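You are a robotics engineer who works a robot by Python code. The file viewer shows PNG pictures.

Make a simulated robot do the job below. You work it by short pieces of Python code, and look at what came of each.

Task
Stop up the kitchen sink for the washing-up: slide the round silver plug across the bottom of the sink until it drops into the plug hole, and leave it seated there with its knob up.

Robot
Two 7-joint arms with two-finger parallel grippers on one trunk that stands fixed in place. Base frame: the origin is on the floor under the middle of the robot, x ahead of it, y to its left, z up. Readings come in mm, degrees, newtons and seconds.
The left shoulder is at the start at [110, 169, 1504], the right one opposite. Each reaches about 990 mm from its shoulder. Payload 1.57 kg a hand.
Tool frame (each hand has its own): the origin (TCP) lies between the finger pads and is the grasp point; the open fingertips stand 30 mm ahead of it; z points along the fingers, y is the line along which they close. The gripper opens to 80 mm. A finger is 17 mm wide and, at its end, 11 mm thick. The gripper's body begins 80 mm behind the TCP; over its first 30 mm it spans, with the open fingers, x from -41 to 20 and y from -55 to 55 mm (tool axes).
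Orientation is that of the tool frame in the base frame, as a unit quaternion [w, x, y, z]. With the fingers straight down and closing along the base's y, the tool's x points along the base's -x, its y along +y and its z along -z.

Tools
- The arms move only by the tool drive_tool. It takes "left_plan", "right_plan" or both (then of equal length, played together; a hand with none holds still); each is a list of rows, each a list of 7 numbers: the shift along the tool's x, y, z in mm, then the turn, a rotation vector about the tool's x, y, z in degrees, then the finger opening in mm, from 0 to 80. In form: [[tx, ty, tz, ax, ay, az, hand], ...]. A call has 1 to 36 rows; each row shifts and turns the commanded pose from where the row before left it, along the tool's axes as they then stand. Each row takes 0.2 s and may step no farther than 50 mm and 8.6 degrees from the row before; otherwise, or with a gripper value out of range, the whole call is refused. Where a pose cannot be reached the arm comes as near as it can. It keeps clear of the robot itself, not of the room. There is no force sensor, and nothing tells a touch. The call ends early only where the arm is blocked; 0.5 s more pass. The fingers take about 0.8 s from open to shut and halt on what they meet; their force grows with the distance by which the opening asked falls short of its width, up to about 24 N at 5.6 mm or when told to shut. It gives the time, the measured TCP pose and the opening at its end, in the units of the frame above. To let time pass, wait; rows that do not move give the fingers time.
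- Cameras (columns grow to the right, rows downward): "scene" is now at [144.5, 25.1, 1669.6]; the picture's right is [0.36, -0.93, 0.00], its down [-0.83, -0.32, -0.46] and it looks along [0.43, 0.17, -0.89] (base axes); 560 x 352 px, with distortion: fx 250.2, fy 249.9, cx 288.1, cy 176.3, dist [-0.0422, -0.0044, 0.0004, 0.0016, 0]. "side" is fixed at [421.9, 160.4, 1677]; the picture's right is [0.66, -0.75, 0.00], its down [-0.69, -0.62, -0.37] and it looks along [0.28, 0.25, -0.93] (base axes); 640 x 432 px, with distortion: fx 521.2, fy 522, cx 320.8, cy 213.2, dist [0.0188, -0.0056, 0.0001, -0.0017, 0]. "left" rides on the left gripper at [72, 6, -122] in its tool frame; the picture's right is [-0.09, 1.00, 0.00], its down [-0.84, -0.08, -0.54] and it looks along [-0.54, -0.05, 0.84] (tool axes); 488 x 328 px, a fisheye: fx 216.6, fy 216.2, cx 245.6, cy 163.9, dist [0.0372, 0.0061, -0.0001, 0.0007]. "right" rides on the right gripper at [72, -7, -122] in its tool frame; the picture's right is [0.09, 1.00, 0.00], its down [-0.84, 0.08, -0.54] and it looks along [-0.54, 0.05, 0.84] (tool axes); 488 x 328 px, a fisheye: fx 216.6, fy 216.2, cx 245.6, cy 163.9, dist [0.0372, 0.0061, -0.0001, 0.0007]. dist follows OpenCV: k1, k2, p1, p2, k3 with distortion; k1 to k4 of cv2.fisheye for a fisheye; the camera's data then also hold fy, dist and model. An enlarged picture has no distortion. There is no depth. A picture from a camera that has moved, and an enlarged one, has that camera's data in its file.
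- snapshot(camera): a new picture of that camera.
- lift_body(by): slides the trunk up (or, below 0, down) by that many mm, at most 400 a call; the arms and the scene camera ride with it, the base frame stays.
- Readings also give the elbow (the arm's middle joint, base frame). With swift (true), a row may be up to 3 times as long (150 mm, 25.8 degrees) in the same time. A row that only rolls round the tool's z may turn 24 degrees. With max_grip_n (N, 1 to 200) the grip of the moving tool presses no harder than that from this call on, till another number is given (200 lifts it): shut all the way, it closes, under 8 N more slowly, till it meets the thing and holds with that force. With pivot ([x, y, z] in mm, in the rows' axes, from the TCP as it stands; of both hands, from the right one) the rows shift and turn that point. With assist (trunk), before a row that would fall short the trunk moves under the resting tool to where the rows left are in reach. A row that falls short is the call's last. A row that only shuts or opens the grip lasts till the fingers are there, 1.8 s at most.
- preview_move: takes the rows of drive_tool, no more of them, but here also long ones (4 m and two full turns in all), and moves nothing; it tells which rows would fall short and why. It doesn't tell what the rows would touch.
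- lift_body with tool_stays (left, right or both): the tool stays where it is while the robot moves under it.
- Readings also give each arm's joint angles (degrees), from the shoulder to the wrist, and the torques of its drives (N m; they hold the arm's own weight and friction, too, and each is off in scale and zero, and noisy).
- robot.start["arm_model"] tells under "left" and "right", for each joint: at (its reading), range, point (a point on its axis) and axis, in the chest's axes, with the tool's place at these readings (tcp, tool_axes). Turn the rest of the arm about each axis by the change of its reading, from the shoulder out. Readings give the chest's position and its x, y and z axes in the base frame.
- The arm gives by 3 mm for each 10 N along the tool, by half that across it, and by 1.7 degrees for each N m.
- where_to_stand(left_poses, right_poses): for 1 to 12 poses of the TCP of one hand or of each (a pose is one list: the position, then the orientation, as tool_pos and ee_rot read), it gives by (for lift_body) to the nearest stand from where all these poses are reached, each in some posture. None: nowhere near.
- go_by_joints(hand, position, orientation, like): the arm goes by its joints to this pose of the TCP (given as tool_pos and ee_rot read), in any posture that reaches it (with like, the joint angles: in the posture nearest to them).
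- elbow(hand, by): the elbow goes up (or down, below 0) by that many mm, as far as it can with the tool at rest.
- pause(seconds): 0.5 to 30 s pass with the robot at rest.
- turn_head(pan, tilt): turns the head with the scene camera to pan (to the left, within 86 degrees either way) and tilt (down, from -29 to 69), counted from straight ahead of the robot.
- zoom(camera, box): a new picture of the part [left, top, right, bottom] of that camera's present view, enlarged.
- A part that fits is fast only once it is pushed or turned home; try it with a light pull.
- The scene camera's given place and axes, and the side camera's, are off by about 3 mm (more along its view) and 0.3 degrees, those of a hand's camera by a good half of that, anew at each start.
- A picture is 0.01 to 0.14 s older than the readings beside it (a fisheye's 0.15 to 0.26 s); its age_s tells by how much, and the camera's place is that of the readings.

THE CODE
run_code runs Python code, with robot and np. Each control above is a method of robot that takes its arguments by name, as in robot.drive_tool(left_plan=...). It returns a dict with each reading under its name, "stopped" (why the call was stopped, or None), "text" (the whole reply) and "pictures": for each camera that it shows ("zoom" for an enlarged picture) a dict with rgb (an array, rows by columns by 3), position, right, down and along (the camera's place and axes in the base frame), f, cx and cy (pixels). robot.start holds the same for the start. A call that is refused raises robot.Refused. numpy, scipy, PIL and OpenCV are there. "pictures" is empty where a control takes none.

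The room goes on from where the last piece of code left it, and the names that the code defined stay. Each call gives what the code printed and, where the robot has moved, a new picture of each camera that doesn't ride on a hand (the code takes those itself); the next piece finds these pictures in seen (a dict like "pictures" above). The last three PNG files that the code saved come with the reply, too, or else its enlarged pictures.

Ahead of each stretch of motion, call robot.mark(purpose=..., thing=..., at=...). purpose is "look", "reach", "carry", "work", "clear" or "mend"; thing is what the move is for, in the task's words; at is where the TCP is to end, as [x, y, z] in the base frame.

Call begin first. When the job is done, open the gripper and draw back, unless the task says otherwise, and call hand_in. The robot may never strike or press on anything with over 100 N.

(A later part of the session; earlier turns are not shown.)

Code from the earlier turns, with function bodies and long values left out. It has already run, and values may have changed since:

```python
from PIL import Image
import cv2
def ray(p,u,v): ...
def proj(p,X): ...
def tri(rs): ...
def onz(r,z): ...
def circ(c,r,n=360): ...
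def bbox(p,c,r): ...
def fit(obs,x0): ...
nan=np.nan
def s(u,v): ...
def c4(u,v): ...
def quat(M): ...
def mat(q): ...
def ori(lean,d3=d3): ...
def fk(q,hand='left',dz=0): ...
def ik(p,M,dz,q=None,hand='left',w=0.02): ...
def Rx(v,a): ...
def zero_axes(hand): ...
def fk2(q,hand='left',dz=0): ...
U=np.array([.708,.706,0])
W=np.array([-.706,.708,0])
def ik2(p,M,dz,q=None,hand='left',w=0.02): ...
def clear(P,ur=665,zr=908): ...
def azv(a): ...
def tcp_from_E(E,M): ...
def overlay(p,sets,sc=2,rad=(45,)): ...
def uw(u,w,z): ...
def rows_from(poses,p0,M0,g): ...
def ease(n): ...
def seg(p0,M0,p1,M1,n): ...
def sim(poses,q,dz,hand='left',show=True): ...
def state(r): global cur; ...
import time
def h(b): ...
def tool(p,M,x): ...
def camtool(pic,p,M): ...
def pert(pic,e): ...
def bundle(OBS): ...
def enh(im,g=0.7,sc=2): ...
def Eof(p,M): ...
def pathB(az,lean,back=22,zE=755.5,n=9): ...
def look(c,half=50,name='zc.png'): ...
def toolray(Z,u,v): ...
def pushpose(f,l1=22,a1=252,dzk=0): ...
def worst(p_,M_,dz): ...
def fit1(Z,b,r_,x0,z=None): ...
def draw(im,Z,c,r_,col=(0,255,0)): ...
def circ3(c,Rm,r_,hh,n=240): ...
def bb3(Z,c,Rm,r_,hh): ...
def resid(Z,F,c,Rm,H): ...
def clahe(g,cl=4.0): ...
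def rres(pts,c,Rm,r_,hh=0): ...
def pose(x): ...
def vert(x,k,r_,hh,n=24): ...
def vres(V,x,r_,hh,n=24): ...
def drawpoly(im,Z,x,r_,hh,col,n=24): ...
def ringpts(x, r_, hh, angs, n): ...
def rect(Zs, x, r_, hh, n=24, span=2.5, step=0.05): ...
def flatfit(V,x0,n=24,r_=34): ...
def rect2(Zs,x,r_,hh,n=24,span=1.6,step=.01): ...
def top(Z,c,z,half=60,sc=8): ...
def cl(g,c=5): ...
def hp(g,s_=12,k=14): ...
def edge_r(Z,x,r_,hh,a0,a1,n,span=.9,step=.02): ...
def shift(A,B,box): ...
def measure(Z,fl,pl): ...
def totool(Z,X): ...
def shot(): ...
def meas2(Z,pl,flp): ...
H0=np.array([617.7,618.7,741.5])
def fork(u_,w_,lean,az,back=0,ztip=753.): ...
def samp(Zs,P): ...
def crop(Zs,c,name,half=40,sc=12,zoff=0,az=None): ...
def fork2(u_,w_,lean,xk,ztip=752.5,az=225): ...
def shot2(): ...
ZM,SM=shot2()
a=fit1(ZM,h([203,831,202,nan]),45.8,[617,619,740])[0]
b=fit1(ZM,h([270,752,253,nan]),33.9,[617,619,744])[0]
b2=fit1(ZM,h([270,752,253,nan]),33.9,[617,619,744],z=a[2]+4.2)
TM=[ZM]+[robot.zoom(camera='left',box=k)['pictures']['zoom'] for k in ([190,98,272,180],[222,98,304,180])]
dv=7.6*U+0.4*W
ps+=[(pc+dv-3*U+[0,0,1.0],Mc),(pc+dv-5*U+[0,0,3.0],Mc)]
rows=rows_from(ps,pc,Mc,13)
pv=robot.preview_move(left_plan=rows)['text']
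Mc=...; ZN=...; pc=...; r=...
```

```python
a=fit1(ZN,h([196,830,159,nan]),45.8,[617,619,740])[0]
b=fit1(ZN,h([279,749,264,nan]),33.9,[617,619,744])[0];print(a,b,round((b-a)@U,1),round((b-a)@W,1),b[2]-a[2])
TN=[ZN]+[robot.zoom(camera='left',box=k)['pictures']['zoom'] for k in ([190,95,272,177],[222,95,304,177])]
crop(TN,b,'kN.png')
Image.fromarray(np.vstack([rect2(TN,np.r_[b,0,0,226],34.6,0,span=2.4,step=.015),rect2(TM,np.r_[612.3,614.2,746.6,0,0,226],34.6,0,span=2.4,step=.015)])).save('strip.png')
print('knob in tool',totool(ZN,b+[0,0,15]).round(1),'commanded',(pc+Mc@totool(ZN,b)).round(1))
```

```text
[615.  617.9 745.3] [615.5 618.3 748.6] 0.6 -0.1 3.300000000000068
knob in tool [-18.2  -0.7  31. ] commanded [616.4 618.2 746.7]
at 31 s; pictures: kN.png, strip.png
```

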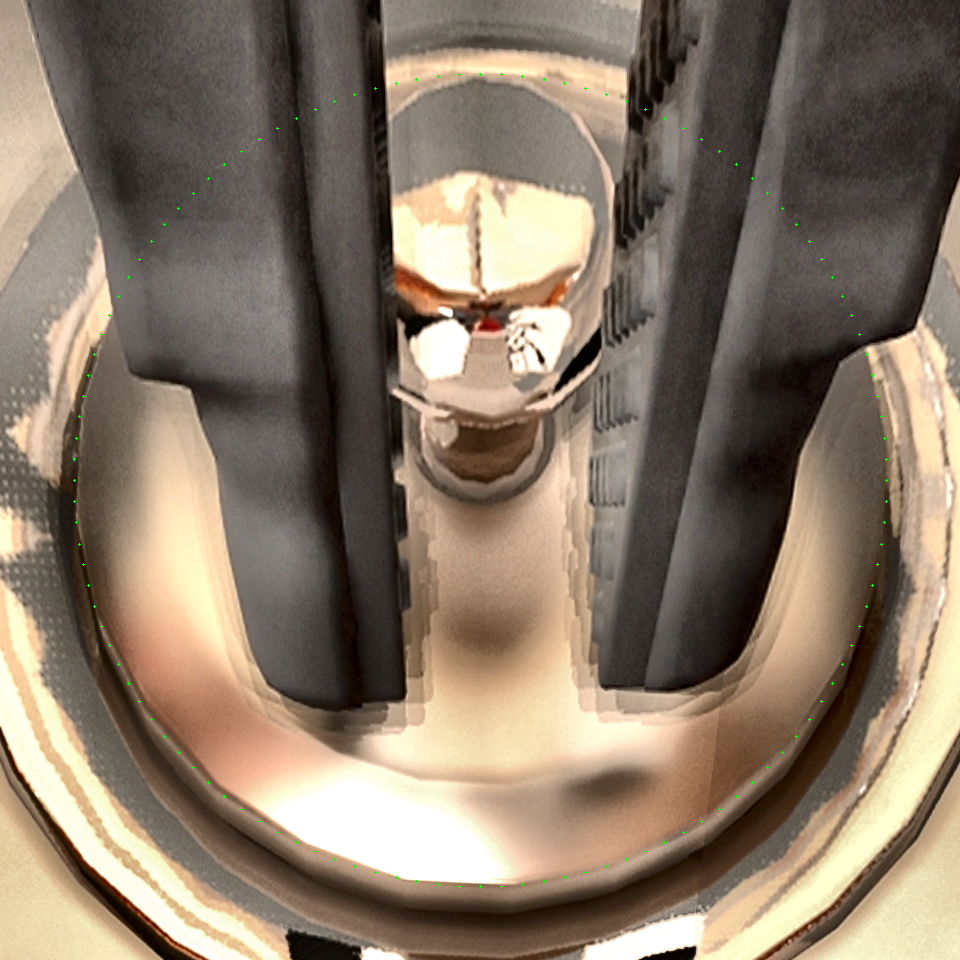

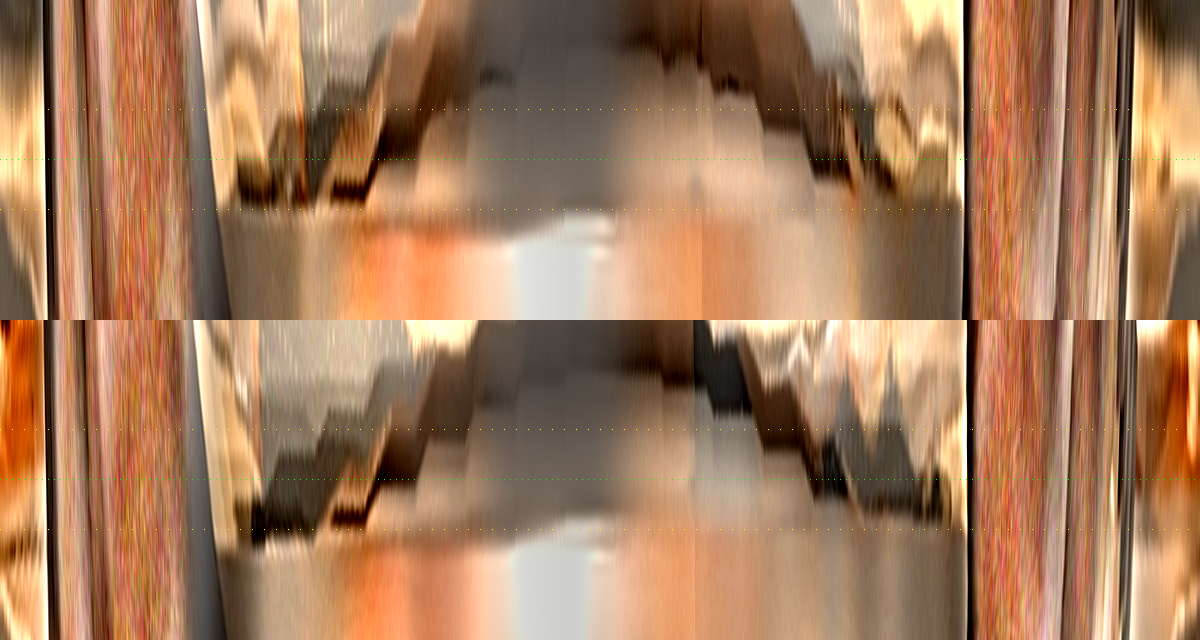

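```python
Kc=pc+Mc@totool(ZN,b);Kc[:2]=(Kc[:2]+H0[:2]+0.6*U[:2])/2;E0=Eof(pc,Mc);print(Kc,E0)
def atE(E,lean): 
    Mt=ori(lean,azv(225));return tcp_from_E(E,Mt),Mt
Kx=np.r_[Kc[:2],0]
ps=[atE(E0+[0,0,8],16),atE(np.r_[(E0+4*U)[:2],773],17),atE(Kx-14*U+[0,0,776],19.5),atE(Kx-3*U+[0,0,775],21.5),atE(Kx+[0,0,771],22),atE(Kx+[0,0,767],22),atE(Kx+[0,0,764.5],22)]
g=[13,9,2,1,1,1,1]
rows=rows_from(ps,pc,Mc,g);pv=robot.preview_move(left_plan=rows)['text'];print(np.round(rows,1),pv)
if pv.startswith('every'):
    robot.mark(purpose='work',thing='round silver plug',at=[float(x) for x in ps[-1][0]])
    r=robot.drive_tool(left_plan=rows);pc,Mc=ps[-1]
    p,M,dz=state(r);print('cmd E',Eof(pc,Mc).round(1));ZO=shot()
```

```text
[617.27913354 618.66851057 746.68104025] [597.64284063 600.34461148 755.5       ]
[[-1.9 -0.  -7.8  0.  -0.5 -0.  13. ]
 [-5.9 -0.  -8.2 -0.  -1.   0.   9. ]
 [-8.  -0.9 -0.6  0.  -2.5  0.   2. ]
 [-9.  -0.   4.3 -0.  -2.   0.   1. ]
 [-1.1 -0.   4.7 -0.  -0.5 -0.   1. ]
 [ 1.5  0.   3.7  0.   0.   0.   1. ]
 [ 0.9  0.   2.3  0.   0.   0.   1. ]] every row is in reach
time_s: 32.4
left_tool_pos: [614.3, 615.8, 797.8]
left_ee_rot: [0.177, -0.376, 0.907, 0.073]
left_opening: 0.1
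left_joint angles: [5.6, 30.8, 24.3, -2.0, 2.2, -20.6, -10.2]
left_joint torques: [0.12, 8.38, 0.12, 0.5, 0.17, -0.79, 0.05]
left_elbow: [434.5, 396.8, 1081.0]
right_tool_pos: [613.0, -52.4, 710.4]
right_ee_rot: [-0.001, 0.0, 1.0, -0.001]
right_opening: 79.8
right_joint angles: [34.2, 33.9, -34.4, -8.3, 12.2, -20.5, 28.4]
right_joint torques: [-0.5, 9.32, 2.08, 2.63, -0.03, 0.09, 0.02]
right_elbow: [473.3, -127.5, 1075.5]
left joints allow a turn about the tool's z of: [180.0, -180.0]
trunk travel left (down, up): [-555.0, 335.0]
chest position: [4.1, 1.3, 1158.6]
chest axes: [[1.0, 0.0, -0.003], [0.0, 1.0, -0.0007], [0.003, 0.0007, 1.0]]
head pan, tilt: [21.1, 62.2]
E [616.7 618.2 766.8] lean 22.1 clr 149 fk err [-1.7  1.   3.1]
cmd E [617.3 618.7 764.5]
at 32 s; pictures: scene, side, zi.png
```

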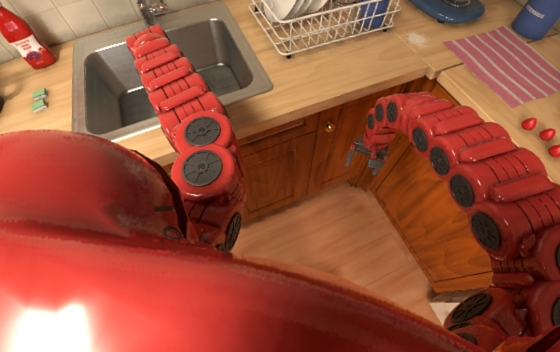

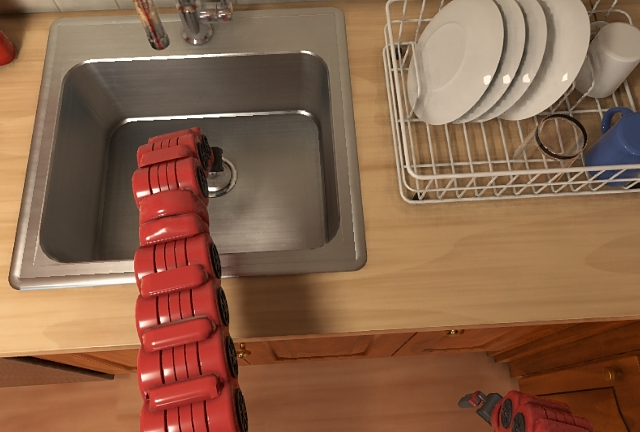

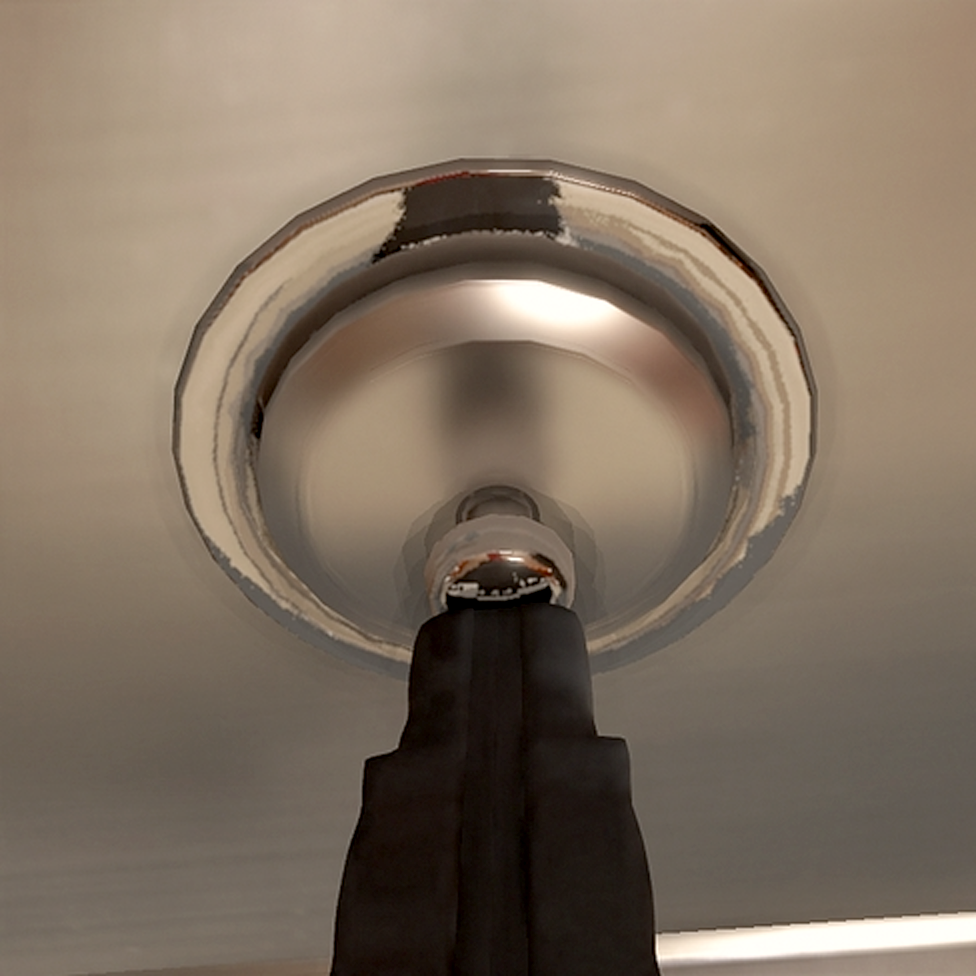

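```python
a=fit1(ZO,h([172,819,159,nan]),45.8,[617,619,740])[0]
b=fit1(ZO,h([257,735,279,nan]),33.9,[617,619,744])[0];print(a,b,round((b-a)@U,1),round((b-a)@W,1),round(b[2]-a[2],1))
E0=Eof(pc,Mc);E1=E0+np.array([0,0,150.])-60*U+55*W;Ec=E0+[0,0,85.]
ps=[]
for t in ease(8):
    t=min(t,1);ps.append(atE((1-t)**2*E0+2*t*(1-t)*Ec+t*t*E1,22))
rows=rows_from(ps,pc,Mc,[10,25,40,55,70,80,80,80]);pv=robot.preview_move(left_plan=rows)['text'];print(np.round(rows,1),pv)
q=np.array(cur['left_joint angles'])
for a_,B in ps:
    q,e=ik2(a_+[0,0,3],B,dz,q,w=.05);P=fk2(q,dz=dz)[2];print(q.round(),round(e,1),round(clear(P)),'spout',round(min(np.linalg.norm(x-np.array([632,636,max(1105,min(x[2],1250))])) for x in P)))
```

```text
[616.3 619.7 742.2] [616.9 620.  745.7] 0.6 -0.2 3.5
[[ -4.9   0.4 -13.3   0.    0.    0.   10. ]
 [ -5.4   1.9 -18.9   0.    0.    0.   25. ]
 [ -4.1   4.3 -22.8   0.    0.    0.   40. ]
 [ -1.6   7.2 -24.8   0.    0.    0.   55. ]
 [  1.4   9.8 -25.    0.    0.    0.   70. ]
 [  4.   11.4 -23.3   0.    0.    0.   80. ]
 [  5.3  11.2 -19.6   0.    0.    0.   80. ]
 [  4.8   8.9 -13.9   0.    0.    0.   80. ]] every row is in reach
[  5.  31.  24.  -1.   1. -21. -10.] 0.0 154 spout 142
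[  3.  31.  26.  -1.   1. -22. -11.] 0.0 160 spout 131
[  0.  32.  28.   0.  -0. -24. -12.] 0.0 167 spout 125
[ -3.  32.  30.   1.  -1. -26. -14.] 0.0 175 spout 125
[ -6.  32.  33.   3.  -1. -27. -16.] 0.0 183 spout 127
[ -9.  32.  35.   4.  -0. -29. -18.] 0.0 191 spout 133
[ -6.  28.  36.   9.  13. -34. -14.] 0.2 180 spout 143
[ -2.  25.  36.  12.  23. -37. -10.] 0.1 162 spout 154
at 32 s; pictures: scene, side
```

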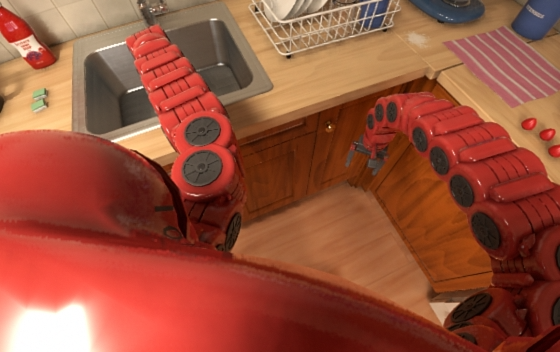

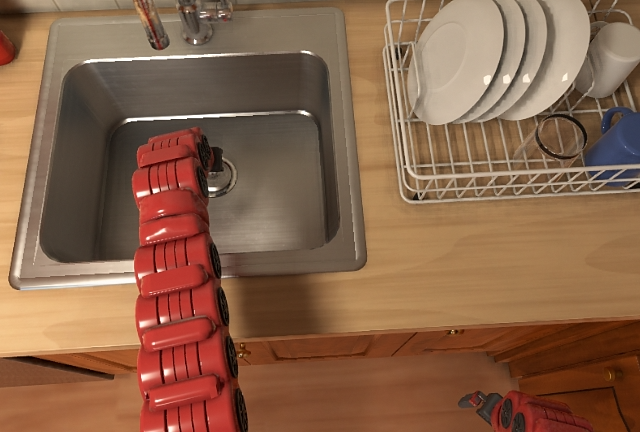

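```python
rows=rows_from(ps,pc,Mc,[1,15,35,55,70,80,80,80])
robot.mark(purpose='clear',thing='round silver plug',at=[float(x) for x in ps[-1][0]])
r=robot.drive_tool(left_plan=rows);pc,Mc=ps[-1]
p,M,dz=state(r);time.sleep(1.5)
SP=robot.zoom(camera='side',box=[160,120,260,210])['pictures']['zoom']
Image.fromarray(cv2.resize(SP['rgb'],None,fx=1.6,fy=1.6,interpolation=cv2.INTER_CUBIC)).save('zs.png')
LP=robot.snapshot(camera='left')['pictures']['left'];u_,v_=proj(LP,H0)[0]
ZP=robot.zoom(camera='left',box=[int(u_-45),int(v_-45),int(u_+45),int(v_+45)])['pictures']['zoom'];Image.fromarray(enh(ZP['rgb'],.8)).save('zi.png')
```

```text
time_s: 34.7
left_tool_pos: [532.4, 611.3, 946.5]
left_ee_rot: [0.177, -0.376, 0.907, 0.074]
left_opening: 80.1
left_joint angles: [-1.7, 25.2, 36.5, 12.2, 24.1, -37.1, -9.9]
left_joint torques: [0.32, 7.96, 2.38, 3.93, 0.01, 0.74, -0.02]
left_elbow: [362.2, 397.0, 1096.6]
right_tool_pos: [613.1, -52.1, 710.1]
right_ee_rot: [-0.002, 0.0, 1.0, -0.002]
right_opening: 79.8
right_joint angles: [33.6, 34.1, -34.2, -8.6, 13.1, -20.3, 28.0]
right_joint torques: [0.37, 9.74, 1.66, 2.52, 0.13, 0.05, 0.06]
right_elbow: [472.2, -121.7, 1076.8]
left joints allow a turn about the tool's z of: [170.0, -180.0]
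trunk travel left (down, up): [-555.0, 335.0]
chest position: [3.6, 0.4, 1157.5]
chest axes: [[1.0, -0.0001, -0.0032], [0.0001, 1.0, -0.001], [0.0032, 0.001, 1.0]]
head pan, tilt: [21.1, 62.2]
E [534.8 613.7 915.5] lean 22.1 clr 161 fk err [-2.5  0.6  4.9]
at 35 s; pictures: scene, side, zs.png, zi.png
```

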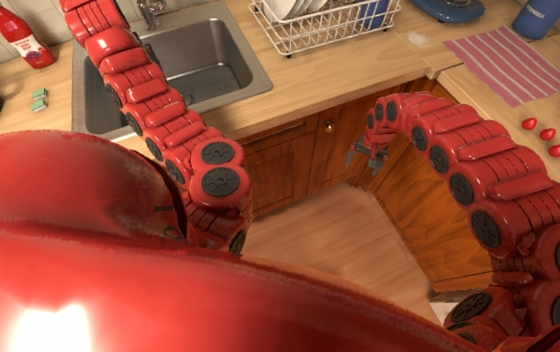

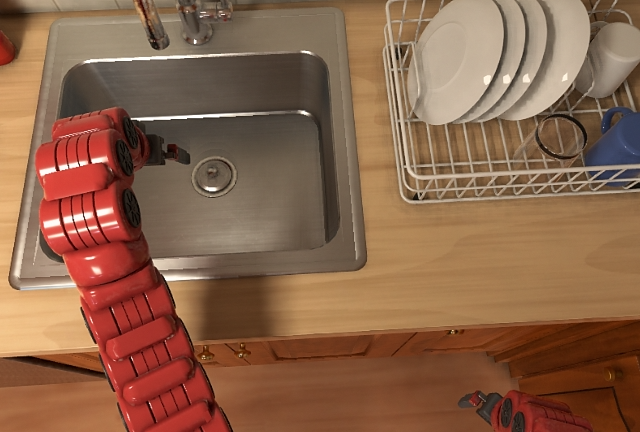

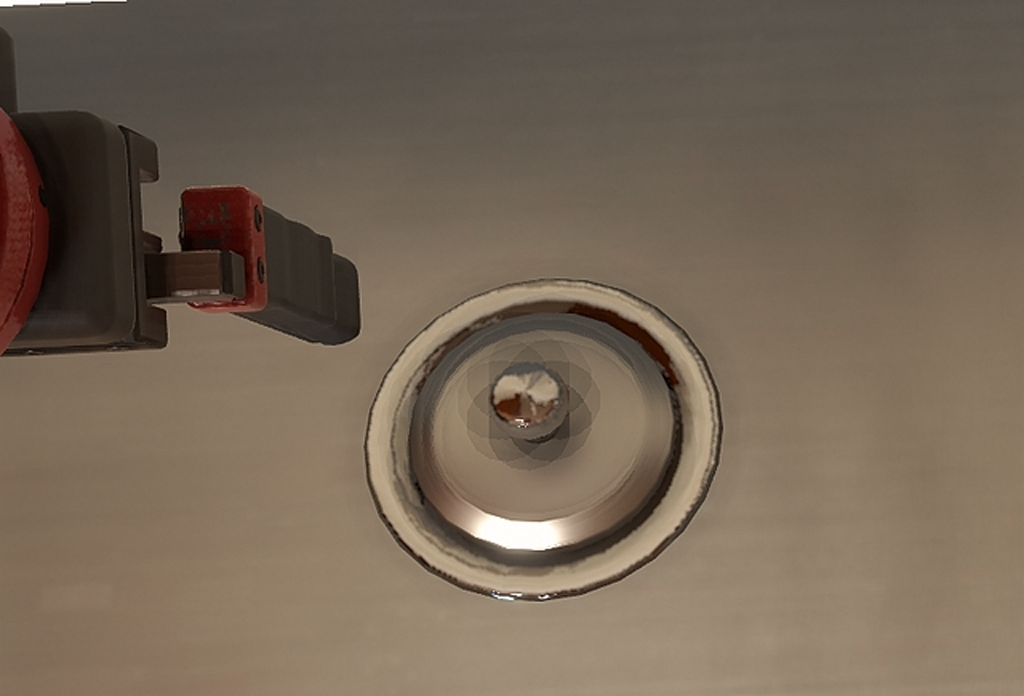

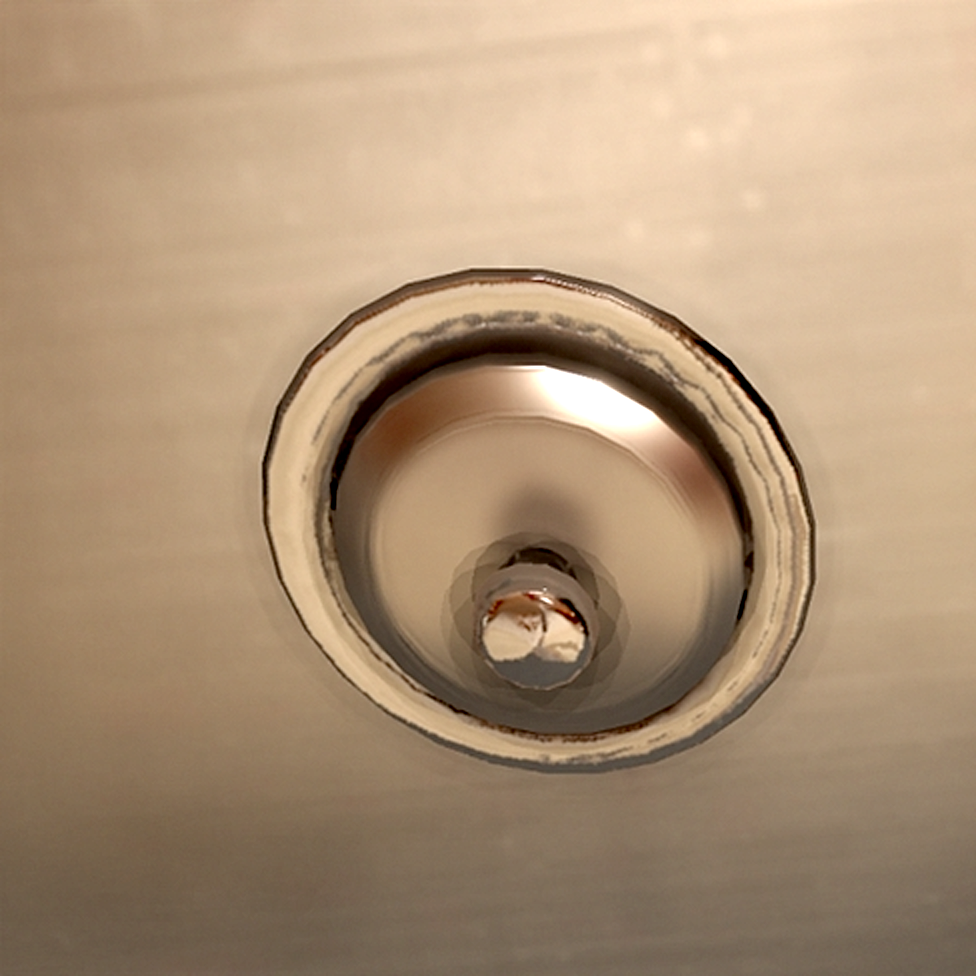

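Request:
hand_in()

```text
Handed in.
```

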